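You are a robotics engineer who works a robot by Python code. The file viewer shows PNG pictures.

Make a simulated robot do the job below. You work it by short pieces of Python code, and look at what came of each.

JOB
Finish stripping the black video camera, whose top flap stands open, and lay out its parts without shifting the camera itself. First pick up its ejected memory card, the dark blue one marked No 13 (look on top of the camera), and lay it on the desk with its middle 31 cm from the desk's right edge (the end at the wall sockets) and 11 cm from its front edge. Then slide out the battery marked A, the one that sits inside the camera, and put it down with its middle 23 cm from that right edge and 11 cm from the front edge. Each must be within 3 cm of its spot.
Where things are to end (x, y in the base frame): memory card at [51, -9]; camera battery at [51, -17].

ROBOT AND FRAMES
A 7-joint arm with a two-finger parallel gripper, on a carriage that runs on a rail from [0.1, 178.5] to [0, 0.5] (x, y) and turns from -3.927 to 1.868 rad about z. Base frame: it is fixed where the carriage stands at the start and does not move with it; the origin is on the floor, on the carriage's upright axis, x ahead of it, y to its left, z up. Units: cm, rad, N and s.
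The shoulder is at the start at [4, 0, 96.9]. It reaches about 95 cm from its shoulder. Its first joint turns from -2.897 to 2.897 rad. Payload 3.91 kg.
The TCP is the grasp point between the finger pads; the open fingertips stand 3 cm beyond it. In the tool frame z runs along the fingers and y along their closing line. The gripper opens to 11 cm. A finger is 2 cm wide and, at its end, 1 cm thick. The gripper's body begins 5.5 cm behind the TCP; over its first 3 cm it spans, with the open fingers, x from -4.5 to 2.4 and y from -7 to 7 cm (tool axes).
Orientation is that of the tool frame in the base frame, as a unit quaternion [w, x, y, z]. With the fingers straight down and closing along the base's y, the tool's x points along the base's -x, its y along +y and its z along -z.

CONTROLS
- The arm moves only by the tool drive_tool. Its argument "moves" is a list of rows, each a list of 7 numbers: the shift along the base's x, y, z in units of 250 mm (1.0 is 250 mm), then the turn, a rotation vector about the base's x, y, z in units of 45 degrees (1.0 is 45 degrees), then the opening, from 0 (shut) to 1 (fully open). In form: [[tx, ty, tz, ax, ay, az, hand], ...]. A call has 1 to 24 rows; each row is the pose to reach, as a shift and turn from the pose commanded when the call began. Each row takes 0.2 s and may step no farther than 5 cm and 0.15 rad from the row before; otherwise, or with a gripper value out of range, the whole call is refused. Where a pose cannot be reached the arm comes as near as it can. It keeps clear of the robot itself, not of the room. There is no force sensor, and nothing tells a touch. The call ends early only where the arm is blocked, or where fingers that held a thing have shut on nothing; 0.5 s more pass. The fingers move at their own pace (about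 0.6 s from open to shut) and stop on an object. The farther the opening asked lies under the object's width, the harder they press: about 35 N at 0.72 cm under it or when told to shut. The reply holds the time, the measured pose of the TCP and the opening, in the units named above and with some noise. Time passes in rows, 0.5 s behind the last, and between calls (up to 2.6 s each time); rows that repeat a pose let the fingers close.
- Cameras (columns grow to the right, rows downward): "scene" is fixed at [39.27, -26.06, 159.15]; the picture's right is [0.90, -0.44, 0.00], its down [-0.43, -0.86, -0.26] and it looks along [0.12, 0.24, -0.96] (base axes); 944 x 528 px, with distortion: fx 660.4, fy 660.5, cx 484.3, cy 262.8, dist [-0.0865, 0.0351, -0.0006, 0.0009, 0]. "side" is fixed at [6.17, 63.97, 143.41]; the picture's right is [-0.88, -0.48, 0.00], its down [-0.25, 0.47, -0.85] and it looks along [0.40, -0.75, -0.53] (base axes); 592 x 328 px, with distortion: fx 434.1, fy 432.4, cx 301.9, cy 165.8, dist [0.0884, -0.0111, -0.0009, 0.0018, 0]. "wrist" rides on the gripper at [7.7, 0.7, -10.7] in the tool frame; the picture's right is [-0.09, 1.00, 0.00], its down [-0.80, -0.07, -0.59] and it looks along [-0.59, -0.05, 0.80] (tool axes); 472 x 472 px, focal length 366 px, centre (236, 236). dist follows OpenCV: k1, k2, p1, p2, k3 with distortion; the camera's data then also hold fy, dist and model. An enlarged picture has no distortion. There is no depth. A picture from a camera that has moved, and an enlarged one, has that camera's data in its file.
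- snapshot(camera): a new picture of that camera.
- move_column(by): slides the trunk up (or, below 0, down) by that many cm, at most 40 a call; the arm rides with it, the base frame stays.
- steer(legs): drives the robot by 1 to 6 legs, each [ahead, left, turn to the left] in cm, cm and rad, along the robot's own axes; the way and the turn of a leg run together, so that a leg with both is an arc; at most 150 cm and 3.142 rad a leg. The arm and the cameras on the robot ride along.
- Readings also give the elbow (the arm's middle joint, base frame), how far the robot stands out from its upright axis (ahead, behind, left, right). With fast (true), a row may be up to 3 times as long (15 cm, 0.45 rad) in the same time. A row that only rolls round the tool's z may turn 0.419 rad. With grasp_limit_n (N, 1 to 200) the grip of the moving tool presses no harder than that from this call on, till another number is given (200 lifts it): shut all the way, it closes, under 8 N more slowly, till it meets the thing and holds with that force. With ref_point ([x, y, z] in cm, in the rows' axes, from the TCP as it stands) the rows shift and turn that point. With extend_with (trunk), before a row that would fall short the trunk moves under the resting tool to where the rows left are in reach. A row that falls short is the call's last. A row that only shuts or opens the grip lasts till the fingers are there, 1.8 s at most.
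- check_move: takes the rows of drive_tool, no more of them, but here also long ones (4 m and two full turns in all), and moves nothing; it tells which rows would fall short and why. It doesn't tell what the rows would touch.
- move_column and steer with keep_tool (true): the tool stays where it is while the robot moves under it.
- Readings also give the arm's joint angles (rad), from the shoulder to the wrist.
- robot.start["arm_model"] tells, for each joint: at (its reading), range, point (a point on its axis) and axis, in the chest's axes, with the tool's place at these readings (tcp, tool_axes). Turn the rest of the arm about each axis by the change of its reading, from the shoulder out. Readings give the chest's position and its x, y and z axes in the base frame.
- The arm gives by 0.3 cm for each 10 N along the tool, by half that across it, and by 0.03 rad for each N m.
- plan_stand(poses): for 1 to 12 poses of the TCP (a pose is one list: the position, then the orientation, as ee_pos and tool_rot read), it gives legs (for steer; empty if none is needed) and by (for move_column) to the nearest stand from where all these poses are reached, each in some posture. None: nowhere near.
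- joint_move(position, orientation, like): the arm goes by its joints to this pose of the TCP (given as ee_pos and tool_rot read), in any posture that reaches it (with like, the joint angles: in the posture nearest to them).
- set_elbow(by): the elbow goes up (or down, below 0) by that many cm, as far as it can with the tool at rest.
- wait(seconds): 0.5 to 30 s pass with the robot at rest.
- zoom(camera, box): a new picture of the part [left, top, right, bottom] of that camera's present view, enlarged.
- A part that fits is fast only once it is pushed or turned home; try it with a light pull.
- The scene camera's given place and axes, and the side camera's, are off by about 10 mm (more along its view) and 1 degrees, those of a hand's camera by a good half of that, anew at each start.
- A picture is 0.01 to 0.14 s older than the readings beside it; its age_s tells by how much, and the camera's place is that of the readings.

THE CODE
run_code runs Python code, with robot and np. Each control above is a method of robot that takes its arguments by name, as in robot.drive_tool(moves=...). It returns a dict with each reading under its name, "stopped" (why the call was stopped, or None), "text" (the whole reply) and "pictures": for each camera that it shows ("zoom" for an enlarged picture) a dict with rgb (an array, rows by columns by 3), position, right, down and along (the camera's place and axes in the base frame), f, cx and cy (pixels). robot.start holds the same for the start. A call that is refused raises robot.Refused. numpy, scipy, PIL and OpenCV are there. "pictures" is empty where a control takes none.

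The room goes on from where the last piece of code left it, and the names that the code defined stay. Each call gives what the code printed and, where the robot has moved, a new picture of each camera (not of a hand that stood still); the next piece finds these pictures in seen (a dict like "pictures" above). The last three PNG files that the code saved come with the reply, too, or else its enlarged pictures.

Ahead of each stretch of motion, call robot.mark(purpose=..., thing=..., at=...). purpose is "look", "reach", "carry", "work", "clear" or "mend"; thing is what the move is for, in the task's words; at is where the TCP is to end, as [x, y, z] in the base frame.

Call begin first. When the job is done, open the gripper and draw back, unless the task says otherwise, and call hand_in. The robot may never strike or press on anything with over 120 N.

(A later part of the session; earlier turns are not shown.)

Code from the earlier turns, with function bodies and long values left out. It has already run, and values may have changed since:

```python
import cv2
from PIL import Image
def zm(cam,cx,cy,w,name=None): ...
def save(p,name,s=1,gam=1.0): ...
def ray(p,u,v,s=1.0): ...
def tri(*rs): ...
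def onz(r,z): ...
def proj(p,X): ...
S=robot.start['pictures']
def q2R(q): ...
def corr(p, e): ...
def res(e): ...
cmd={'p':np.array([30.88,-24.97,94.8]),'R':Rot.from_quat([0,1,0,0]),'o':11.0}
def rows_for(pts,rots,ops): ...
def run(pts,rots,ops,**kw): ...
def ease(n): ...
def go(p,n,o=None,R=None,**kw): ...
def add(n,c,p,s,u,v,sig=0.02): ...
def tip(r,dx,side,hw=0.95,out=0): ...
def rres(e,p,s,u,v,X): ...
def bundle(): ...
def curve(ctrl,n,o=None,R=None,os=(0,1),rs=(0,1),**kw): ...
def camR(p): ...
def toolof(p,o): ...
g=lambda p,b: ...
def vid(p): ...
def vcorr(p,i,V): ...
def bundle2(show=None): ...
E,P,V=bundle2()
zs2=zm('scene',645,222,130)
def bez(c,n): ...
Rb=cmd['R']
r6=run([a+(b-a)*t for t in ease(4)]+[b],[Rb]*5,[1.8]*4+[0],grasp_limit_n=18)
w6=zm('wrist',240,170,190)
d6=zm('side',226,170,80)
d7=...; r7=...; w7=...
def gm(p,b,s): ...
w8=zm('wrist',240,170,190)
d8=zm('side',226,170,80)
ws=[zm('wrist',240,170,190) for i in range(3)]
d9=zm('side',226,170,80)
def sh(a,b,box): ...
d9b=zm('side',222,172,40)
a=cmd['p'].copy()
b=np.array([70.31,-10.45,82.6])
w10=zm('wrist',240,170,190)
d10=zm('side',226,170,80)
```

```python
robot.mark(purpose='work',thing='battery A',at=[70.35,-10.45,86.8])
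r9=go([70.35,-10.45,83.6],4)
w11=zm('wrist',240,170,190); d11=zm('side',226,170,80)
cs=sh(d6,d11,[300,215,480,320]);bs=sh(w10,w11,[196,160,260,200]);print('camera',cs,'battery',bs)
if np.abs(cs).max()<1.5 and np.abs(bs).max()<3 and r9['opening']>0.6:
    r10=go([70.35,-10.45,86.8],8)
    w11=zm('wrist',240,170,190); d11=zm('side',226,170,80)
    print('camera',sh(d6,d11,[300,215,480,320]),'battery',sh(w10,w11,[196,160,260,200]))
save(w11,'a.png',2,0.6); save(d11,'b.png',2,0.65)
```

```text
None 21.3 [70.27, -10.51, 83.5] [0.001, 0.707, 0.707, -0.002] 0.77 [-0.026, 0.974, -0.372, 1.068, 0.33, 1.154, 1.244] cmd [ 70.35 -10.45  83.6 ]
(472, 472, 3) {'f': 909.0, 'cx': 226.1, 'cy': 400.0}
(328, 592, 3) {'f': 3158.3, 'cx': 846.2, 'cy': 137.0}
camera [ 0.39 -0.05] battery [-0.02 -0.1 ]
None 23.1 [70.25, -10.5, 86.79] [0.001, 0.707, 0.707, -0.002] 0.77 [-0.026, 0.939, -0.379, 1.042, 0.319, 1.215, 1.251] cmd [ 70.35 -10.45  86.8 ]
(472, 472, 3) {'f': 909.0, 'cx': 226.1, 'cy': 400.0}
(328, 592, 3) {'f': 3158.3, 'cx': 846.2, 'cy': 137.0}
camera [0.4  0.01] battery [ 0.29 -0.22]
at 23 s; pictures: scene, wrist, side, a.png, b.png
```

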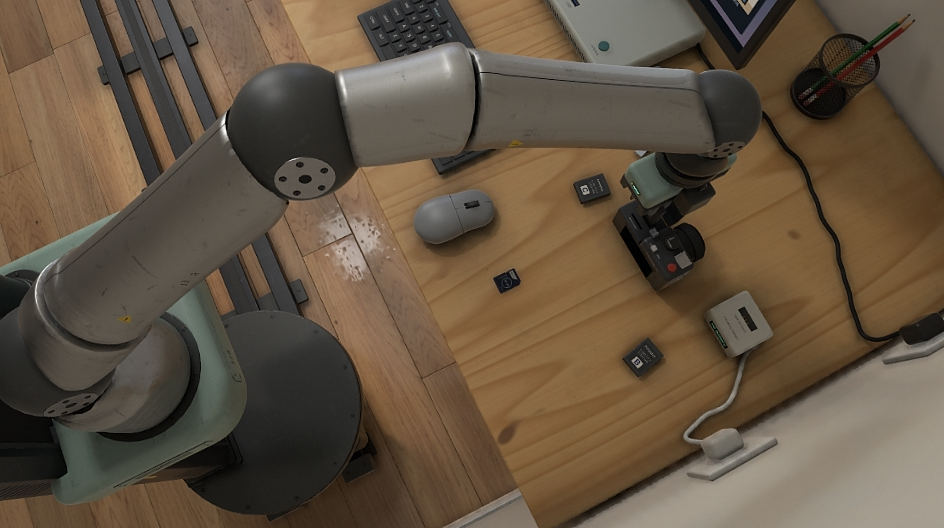

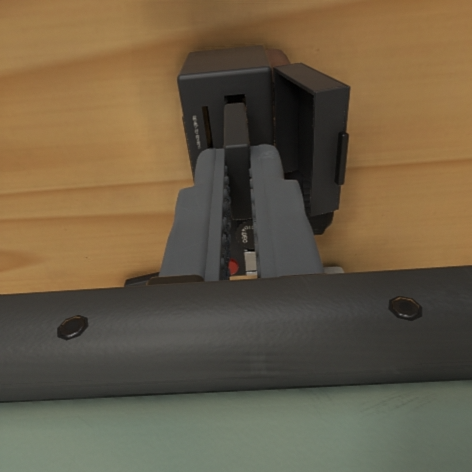

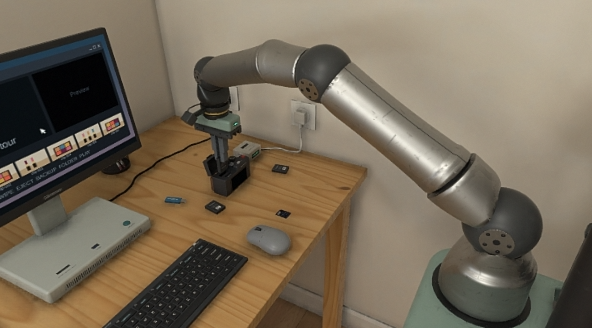

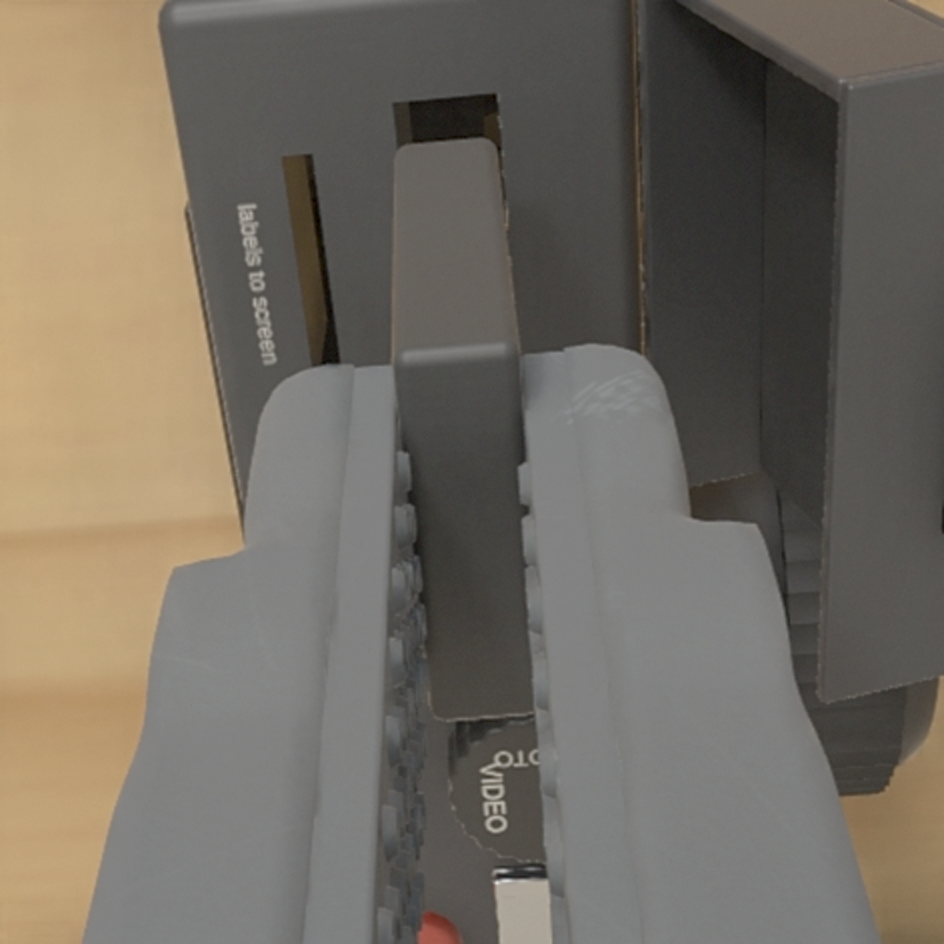

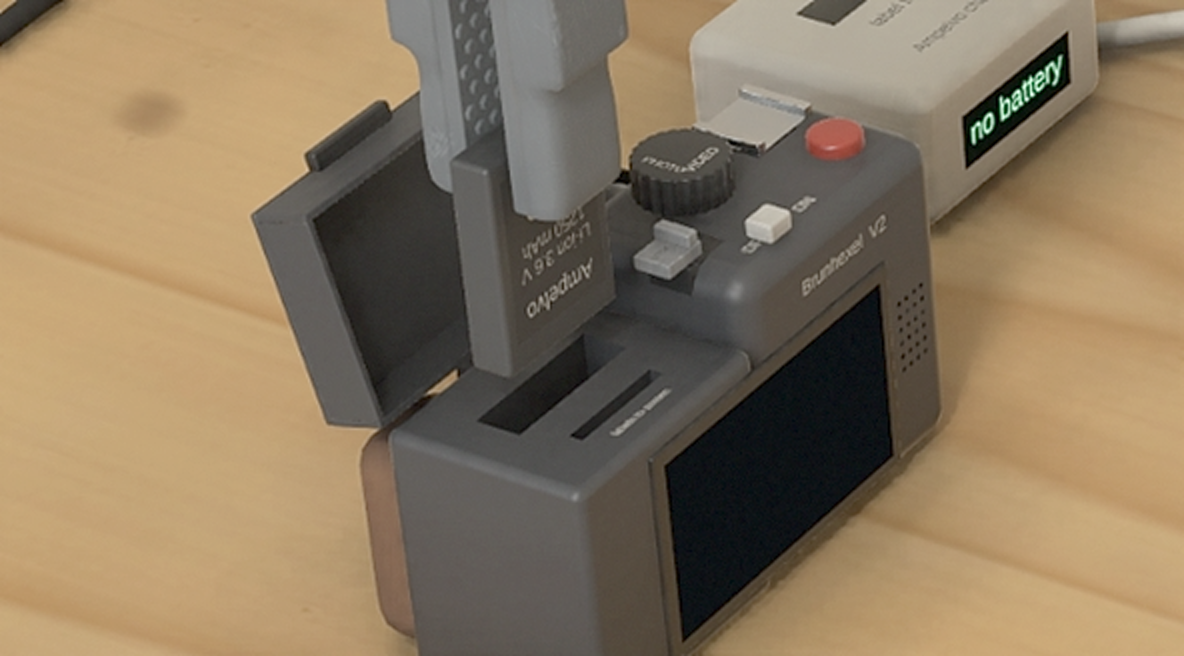

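```python
bb=tri(ray(corr(w11,E['w']),394,144,2),ray(corr(d11,E['d']),510,379,2))[0];sl=tri(ray(corr(w11,E['w']),392,103,2),ray(corr(d11,E['d']),518,436,2))[0]
print(bb,sl,'below tcp',86.8-(79.33+bb[2]-sl[2]))
robot.mark(purpose='carry',thing='battery A',at=[51.1,-16.8,80.25])
r11=curve([[70,-10.45,91],[60,-10.8,91],[51.1,-16.8,89],[51.1,-16.8,85],[51.1,-16.8,80.45]],15)
w12=zm('wrist',240,150,190); save(w12,'a.png',2,0.8)
u,v=proj(corr(S['side'],E['d']),[51.1,-16.8,76])
d12=zm('side',u,v,70); save(d12,'b.png',2.4,0.8)
```

```text
[69.86 -8.94 80.53] [69.82 -8.94 79.3 ] below tcp 6.240208113988388
None 26.5 [51.09, -16.78, 80.29] [0.001, 0.707, 0.707, -0.002] 0.77 [0.045, 0.625, -0.38, 1.866, 0.332, 0.714, 0.958] cmd [ 51.1  -16.8   80.45]
(472, 472, 3) {'f': 909.0, 'cx': 226.1, 'cy': 449.6}
(328, 592, 3) {'f': 3639.1, 'cx': 328.6, 'cy': -44.0}
at 27 s; pictures: scene, wrist, side, a.png, b.png
```

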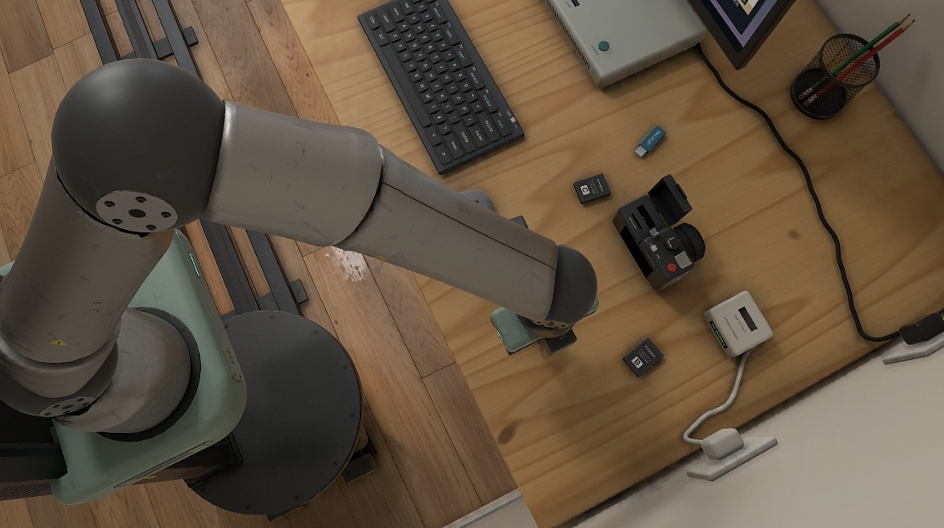

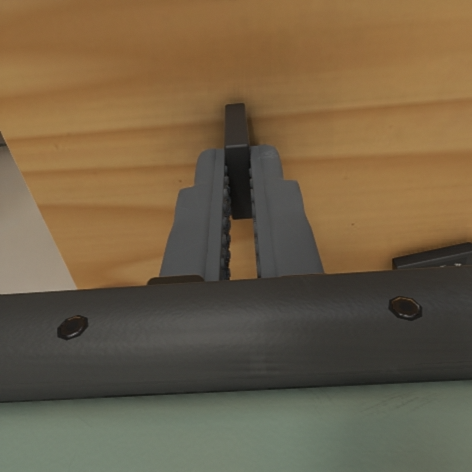

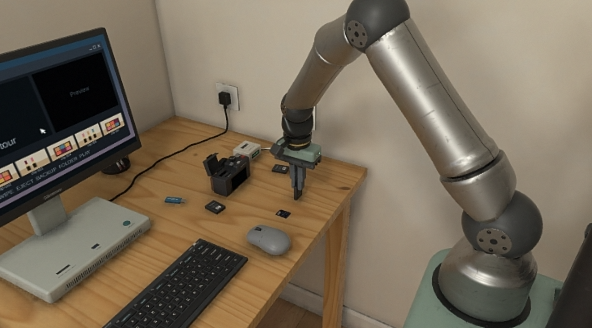

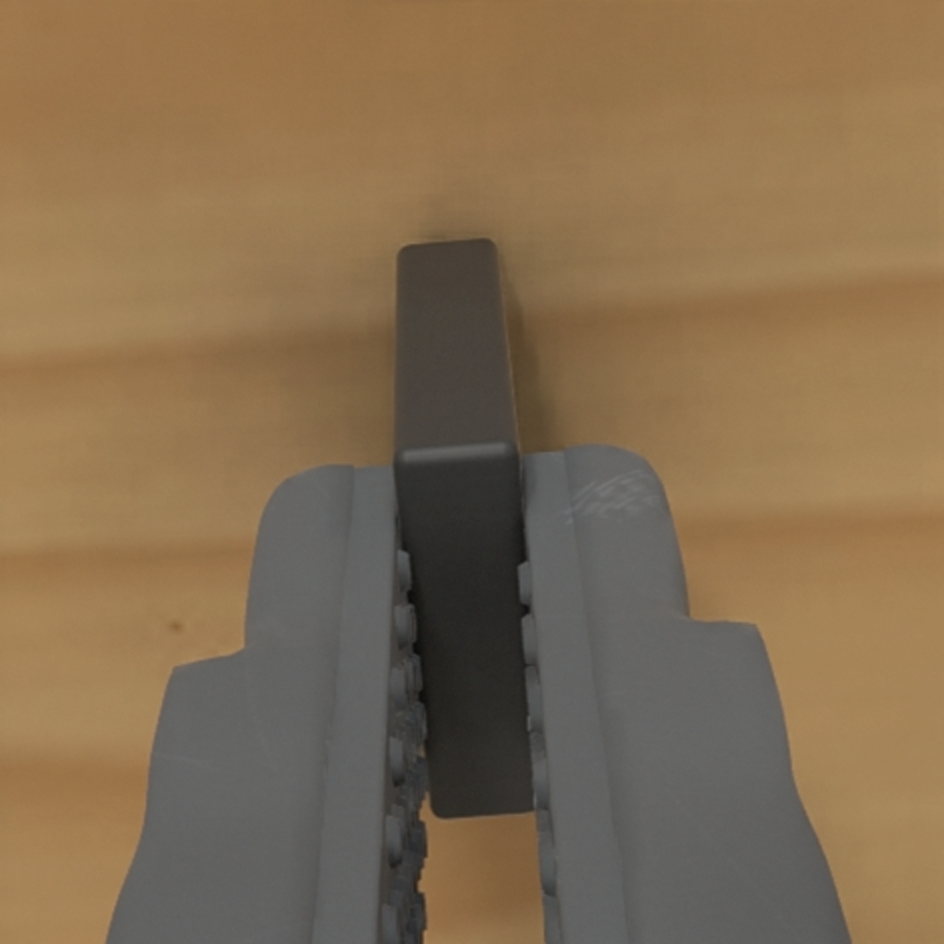

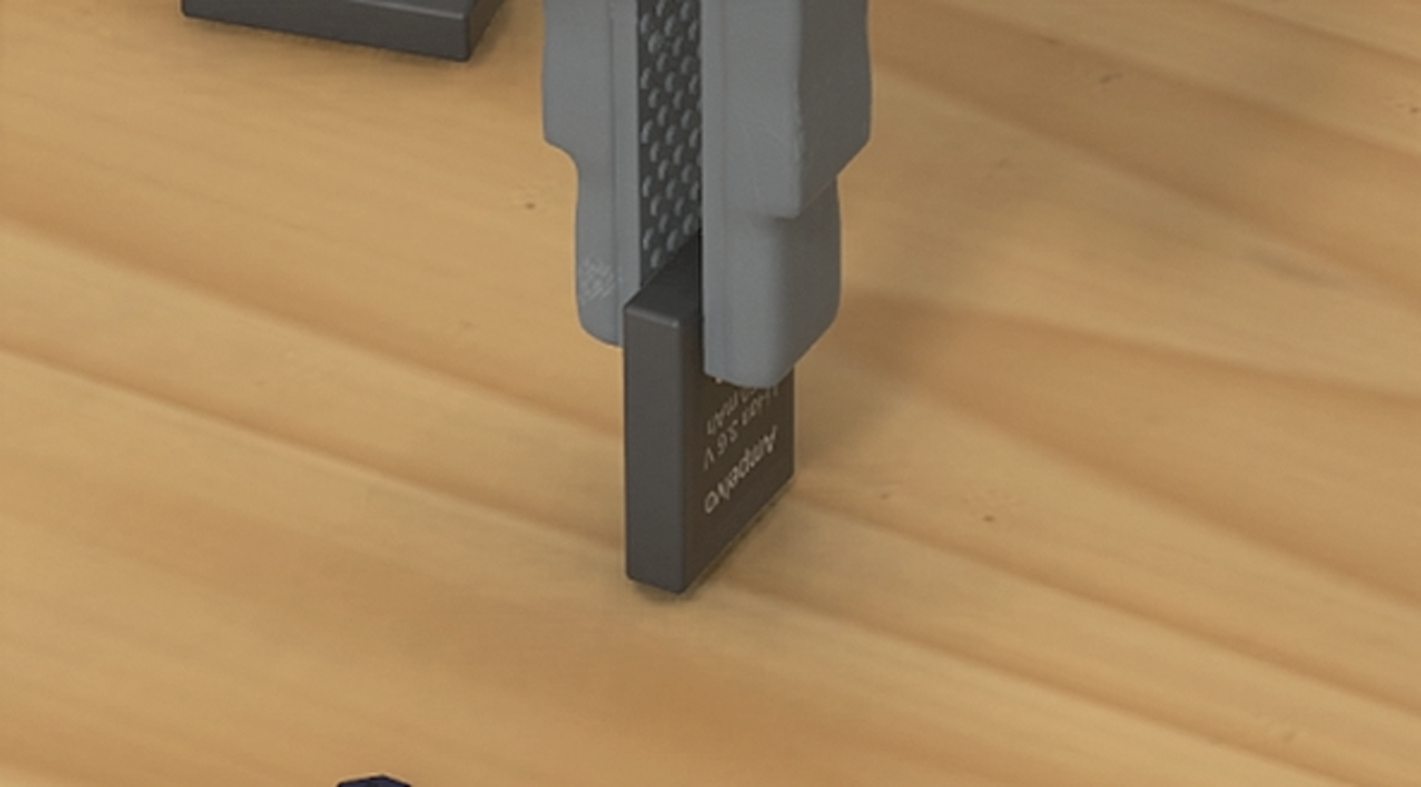

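```python
bb=tri(ray(corr(w12,E['w']),396,244,2),ray(corr(d12,E['d']),681,595,2.4));sp=tri(ray(corr(w12,E['w']),176,626,2),ray(corr(d12,E['d']),989,518,2.4))
print(bb,sp);gap=bb[0][2]-sp[0][2];print(gap)
dz=float(np.clip(gap,0.1,0.35))+0.05
r12=go([51.1,-16.8,80.45-dz],2)
d13=zm('side',u,v,70); save(d13,'b.png',2.4,0.8)
print('moved px',sh(d12,d13,[290,165,326,220]),'free would be',proj(corr(d12,E['d']),[51.1,-16.8,76-dz])-proj(corr(d12,E['d']),[51.1,-16.8,76]))
```

```text
(array([ 50.59, -15.31,  74.16]), [0.13019948247437033, 0.13019948247435081]) (array([ 47.97, -18.95,  73.99]), [0.11151655459757996, 0.11151655459757273])
0.16893344806135246
None 27.1 [51.16, -16.88, 80.22] [0.001, 0.707, 0.707, -0.002] 0.77 [0.047, 0.627, -0.379, 1.866, 0.332, 0.712, 0.958] cmd [ 51.1  -16.8   80.23]
(328, 592, 3) {'f': 3639.1, 'cx': 328.6, 'cy': -44.0}
moved px [-0.04  2.57] free would be [0.04 5.6 ]
at 27 s; pictures: scene, wrist, side, b.png
```

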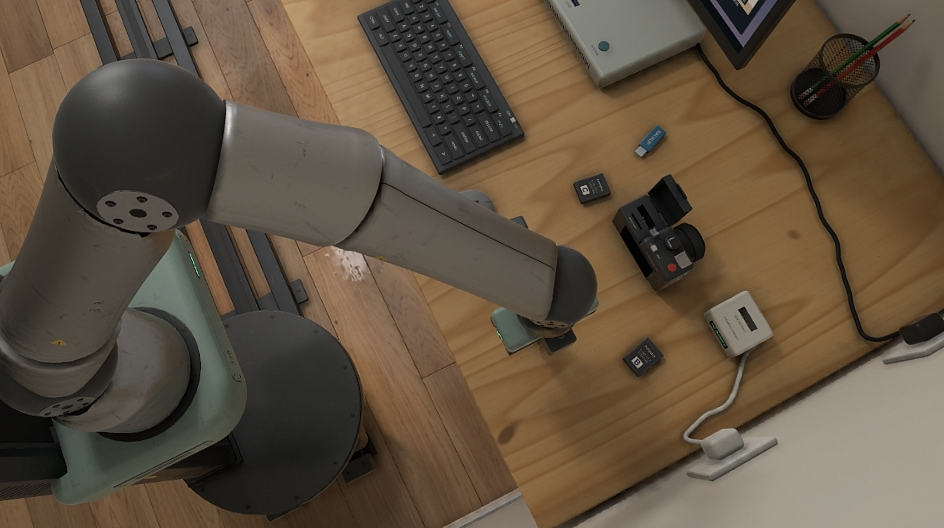

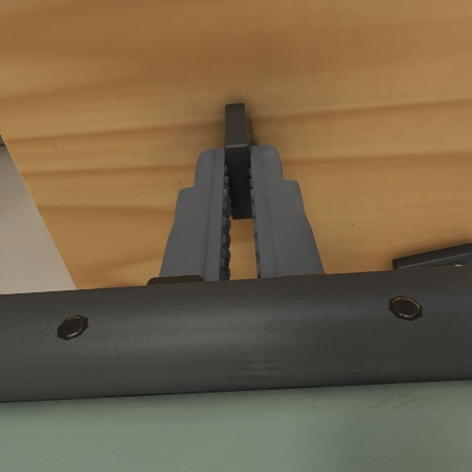

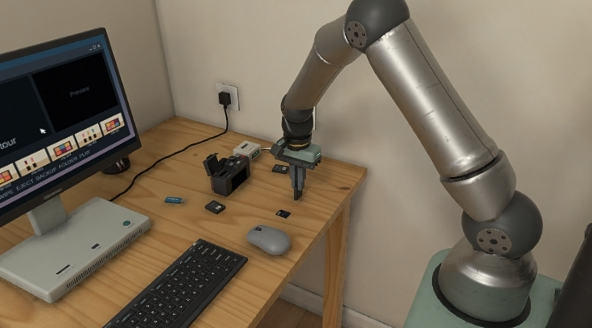

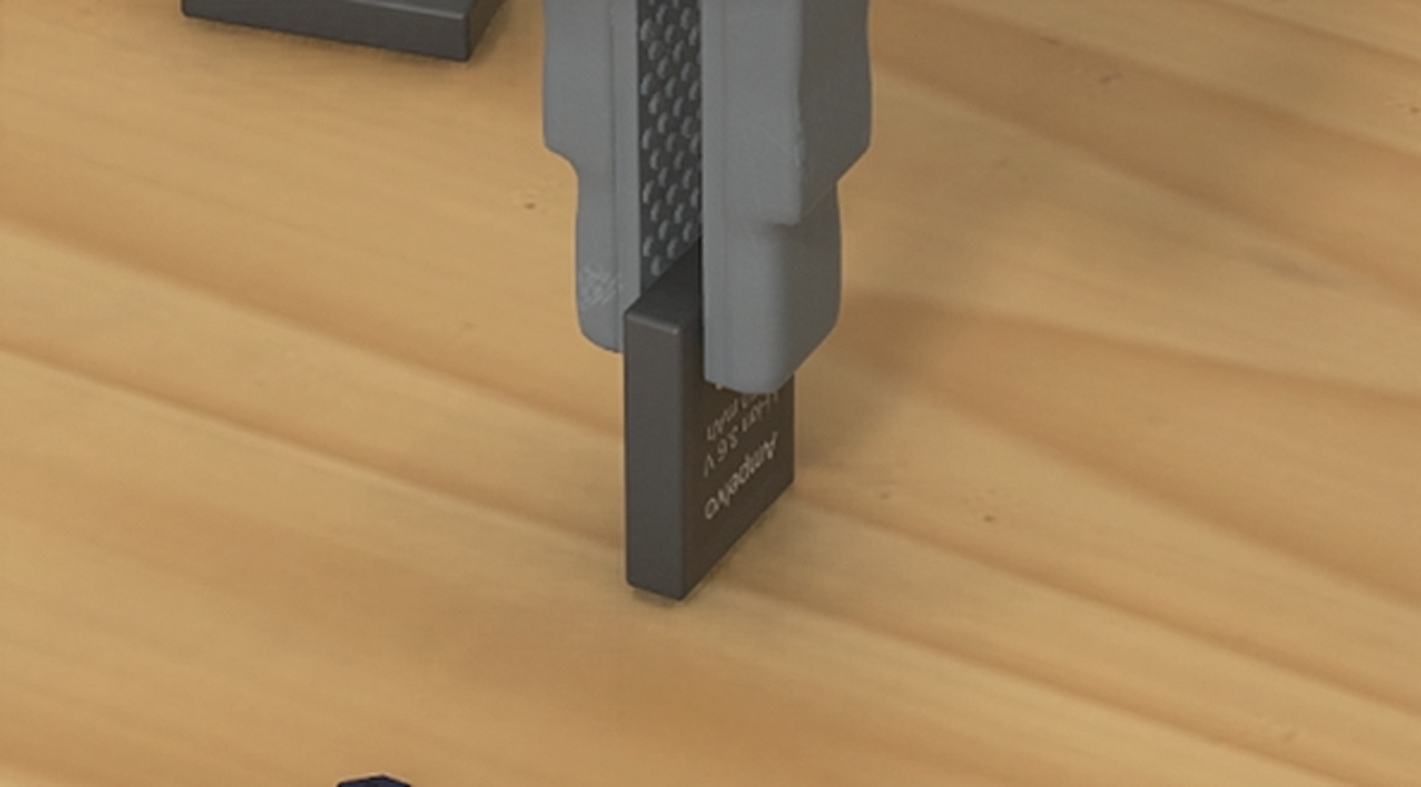

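```python
robot.mark(purpose='clear',thing='battery A',at=[47,-16.8,95])
a=cmd['p'].copy();pts=[a]+list(bez([a,a+[0,0,9],[47,-16.8,95]],8))
r13=run(pts,[Rb]*9,[2.5,3.5,5,6.5,8,9.5,11,11,11])
u,v=proj(corr(S['side'],E['d']),[58,-13,76])
df=zm('side',u,v,150); save(df,'a.png',2.2,0.75)
sf=zm('scene',645,222,130); save(sf,'b.png',1.2,0.65)
print('camera shift px',sh(zs2,sf,[480,360,760,510]),'flap',sh(zs2,sf,[600,20,830,300]))
```

```text
None 29.6 [46.9, -16.87, 95.01] [-0.002, 0.707, 0.707, 0.001] 10.98 [-0.03, 0.311, -0.482, 1.878, 0.173, 0.995, 1.044] cmd [ 47.  -16.8  95. ]
(328, 592, 3) {'f': 1712.1, 'cx': 428.9, 'cy': 66.3}
(523, 944, 3) {'f': 4682.8, 'cx': -676.0, 'cy': 556.7}
camera shift px [-2.84  1.98] flap [-5.29  0.8 ]
at 30 s; pictures: scene, wrist, side, a.png, b.png
```

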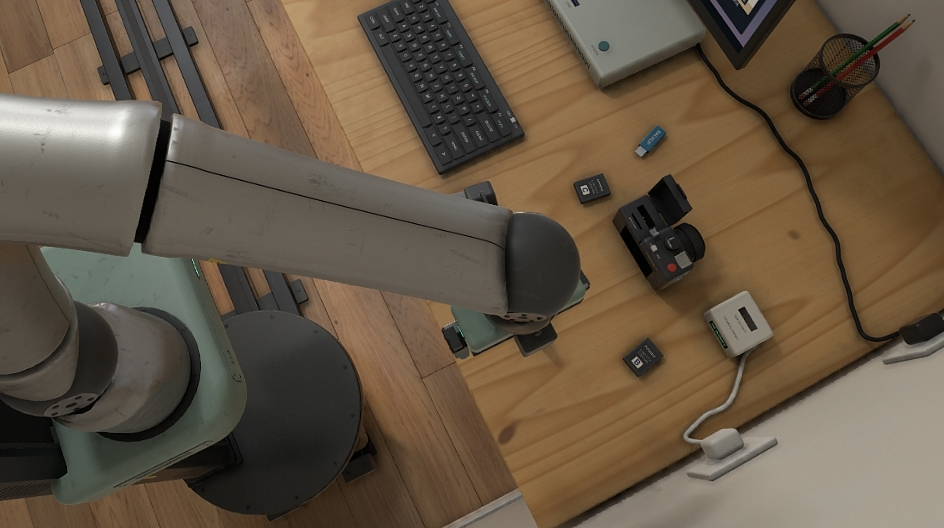

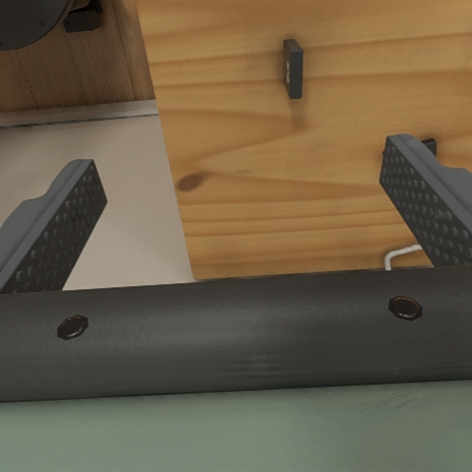

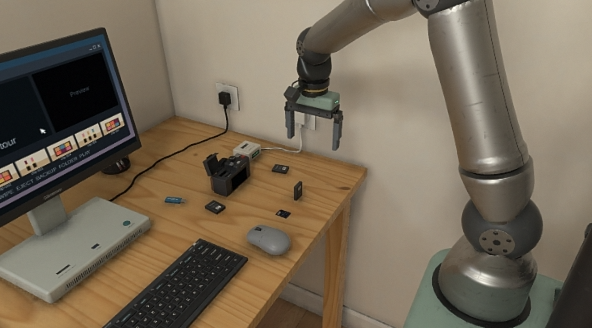

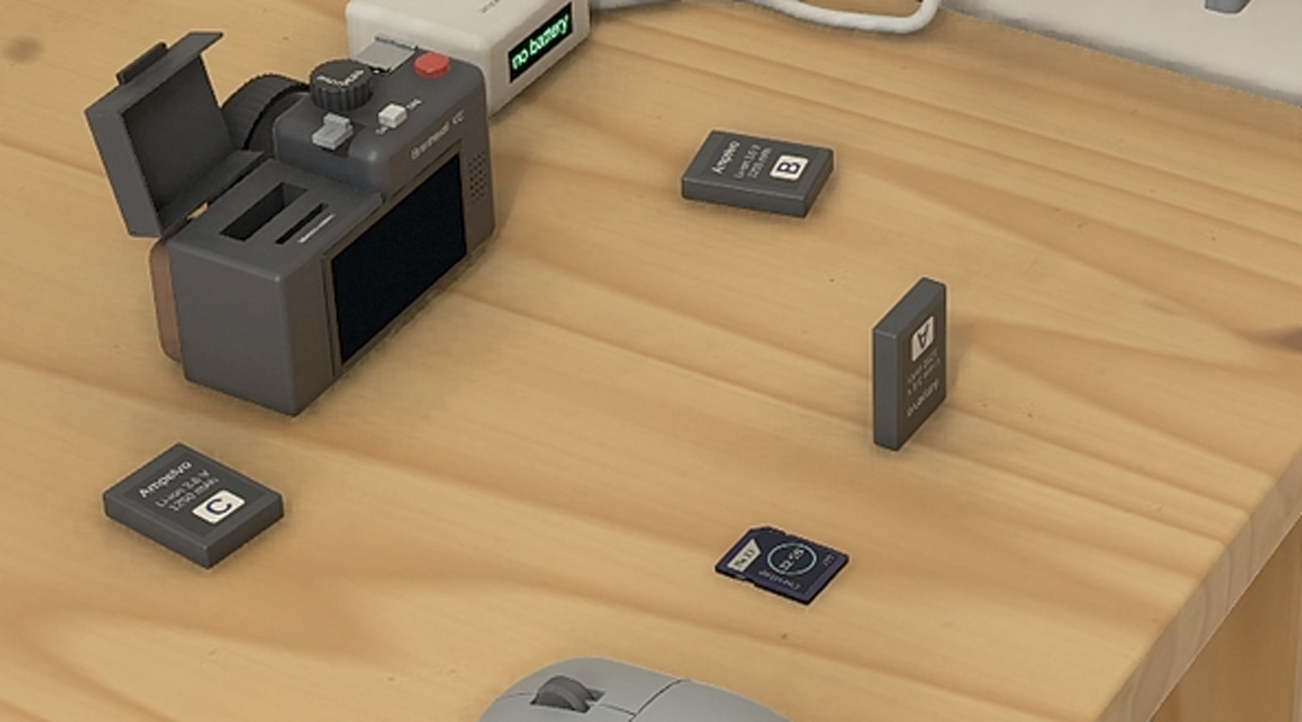

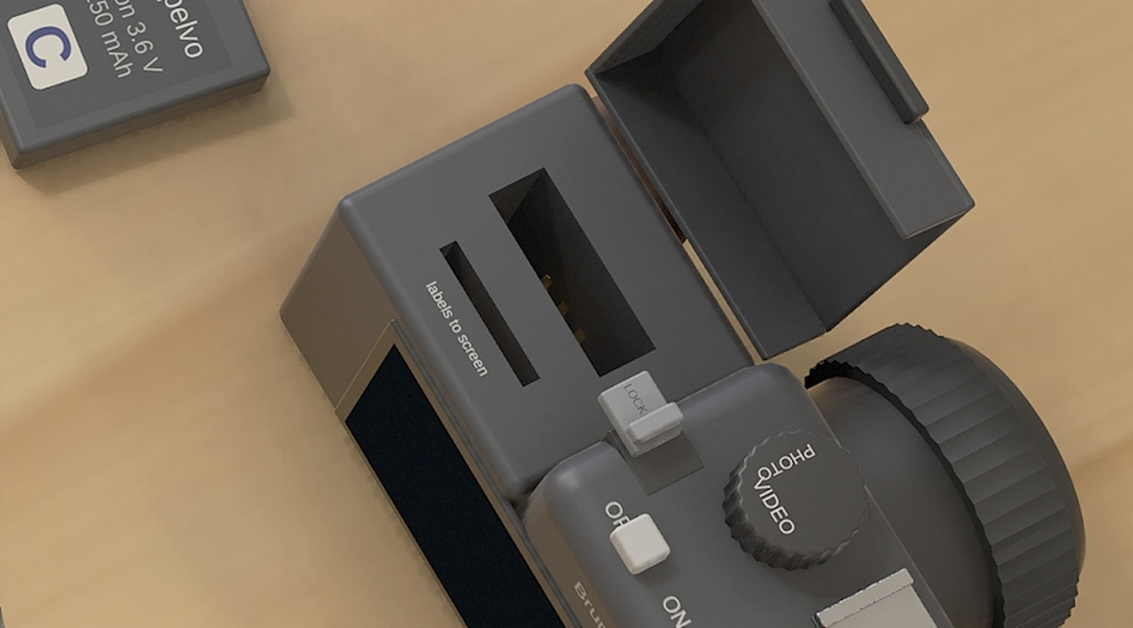

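```python
q=corr(df,E['d'])
print('card',onz(ray(q,783,562,2.2),74.2))
print('battery top',tri(ray(q,909,306,2.2),ray(corr(seen['wrist'],E['w']),296,74)))
print('camera moved cm',np.hypot(5.3,.8)*83/4683)
df2=zm('side',u,v,150);print('battery still',sh(df,df2,[385,120,440,210]))
```

```text
card [50.92 -8.8  74.2 ]
battery top (array([ 50.99, -16.76,  78.38]), [0.1004309744342294, 0.10043097443423402])
camera moved cm 0.09499959363744301
(328, 592, 3) {'f': 1712.1, 'cx': 428.9, 'cy': 66.3}
battery still [0. 0.]
at 30 s; pictures: 078_zoom.png
```

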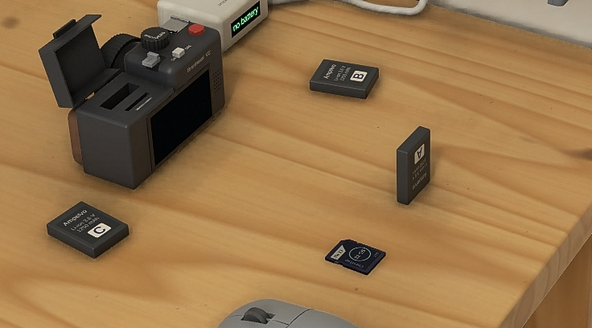

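Request:
hand_in()

```text
Handed in.
```

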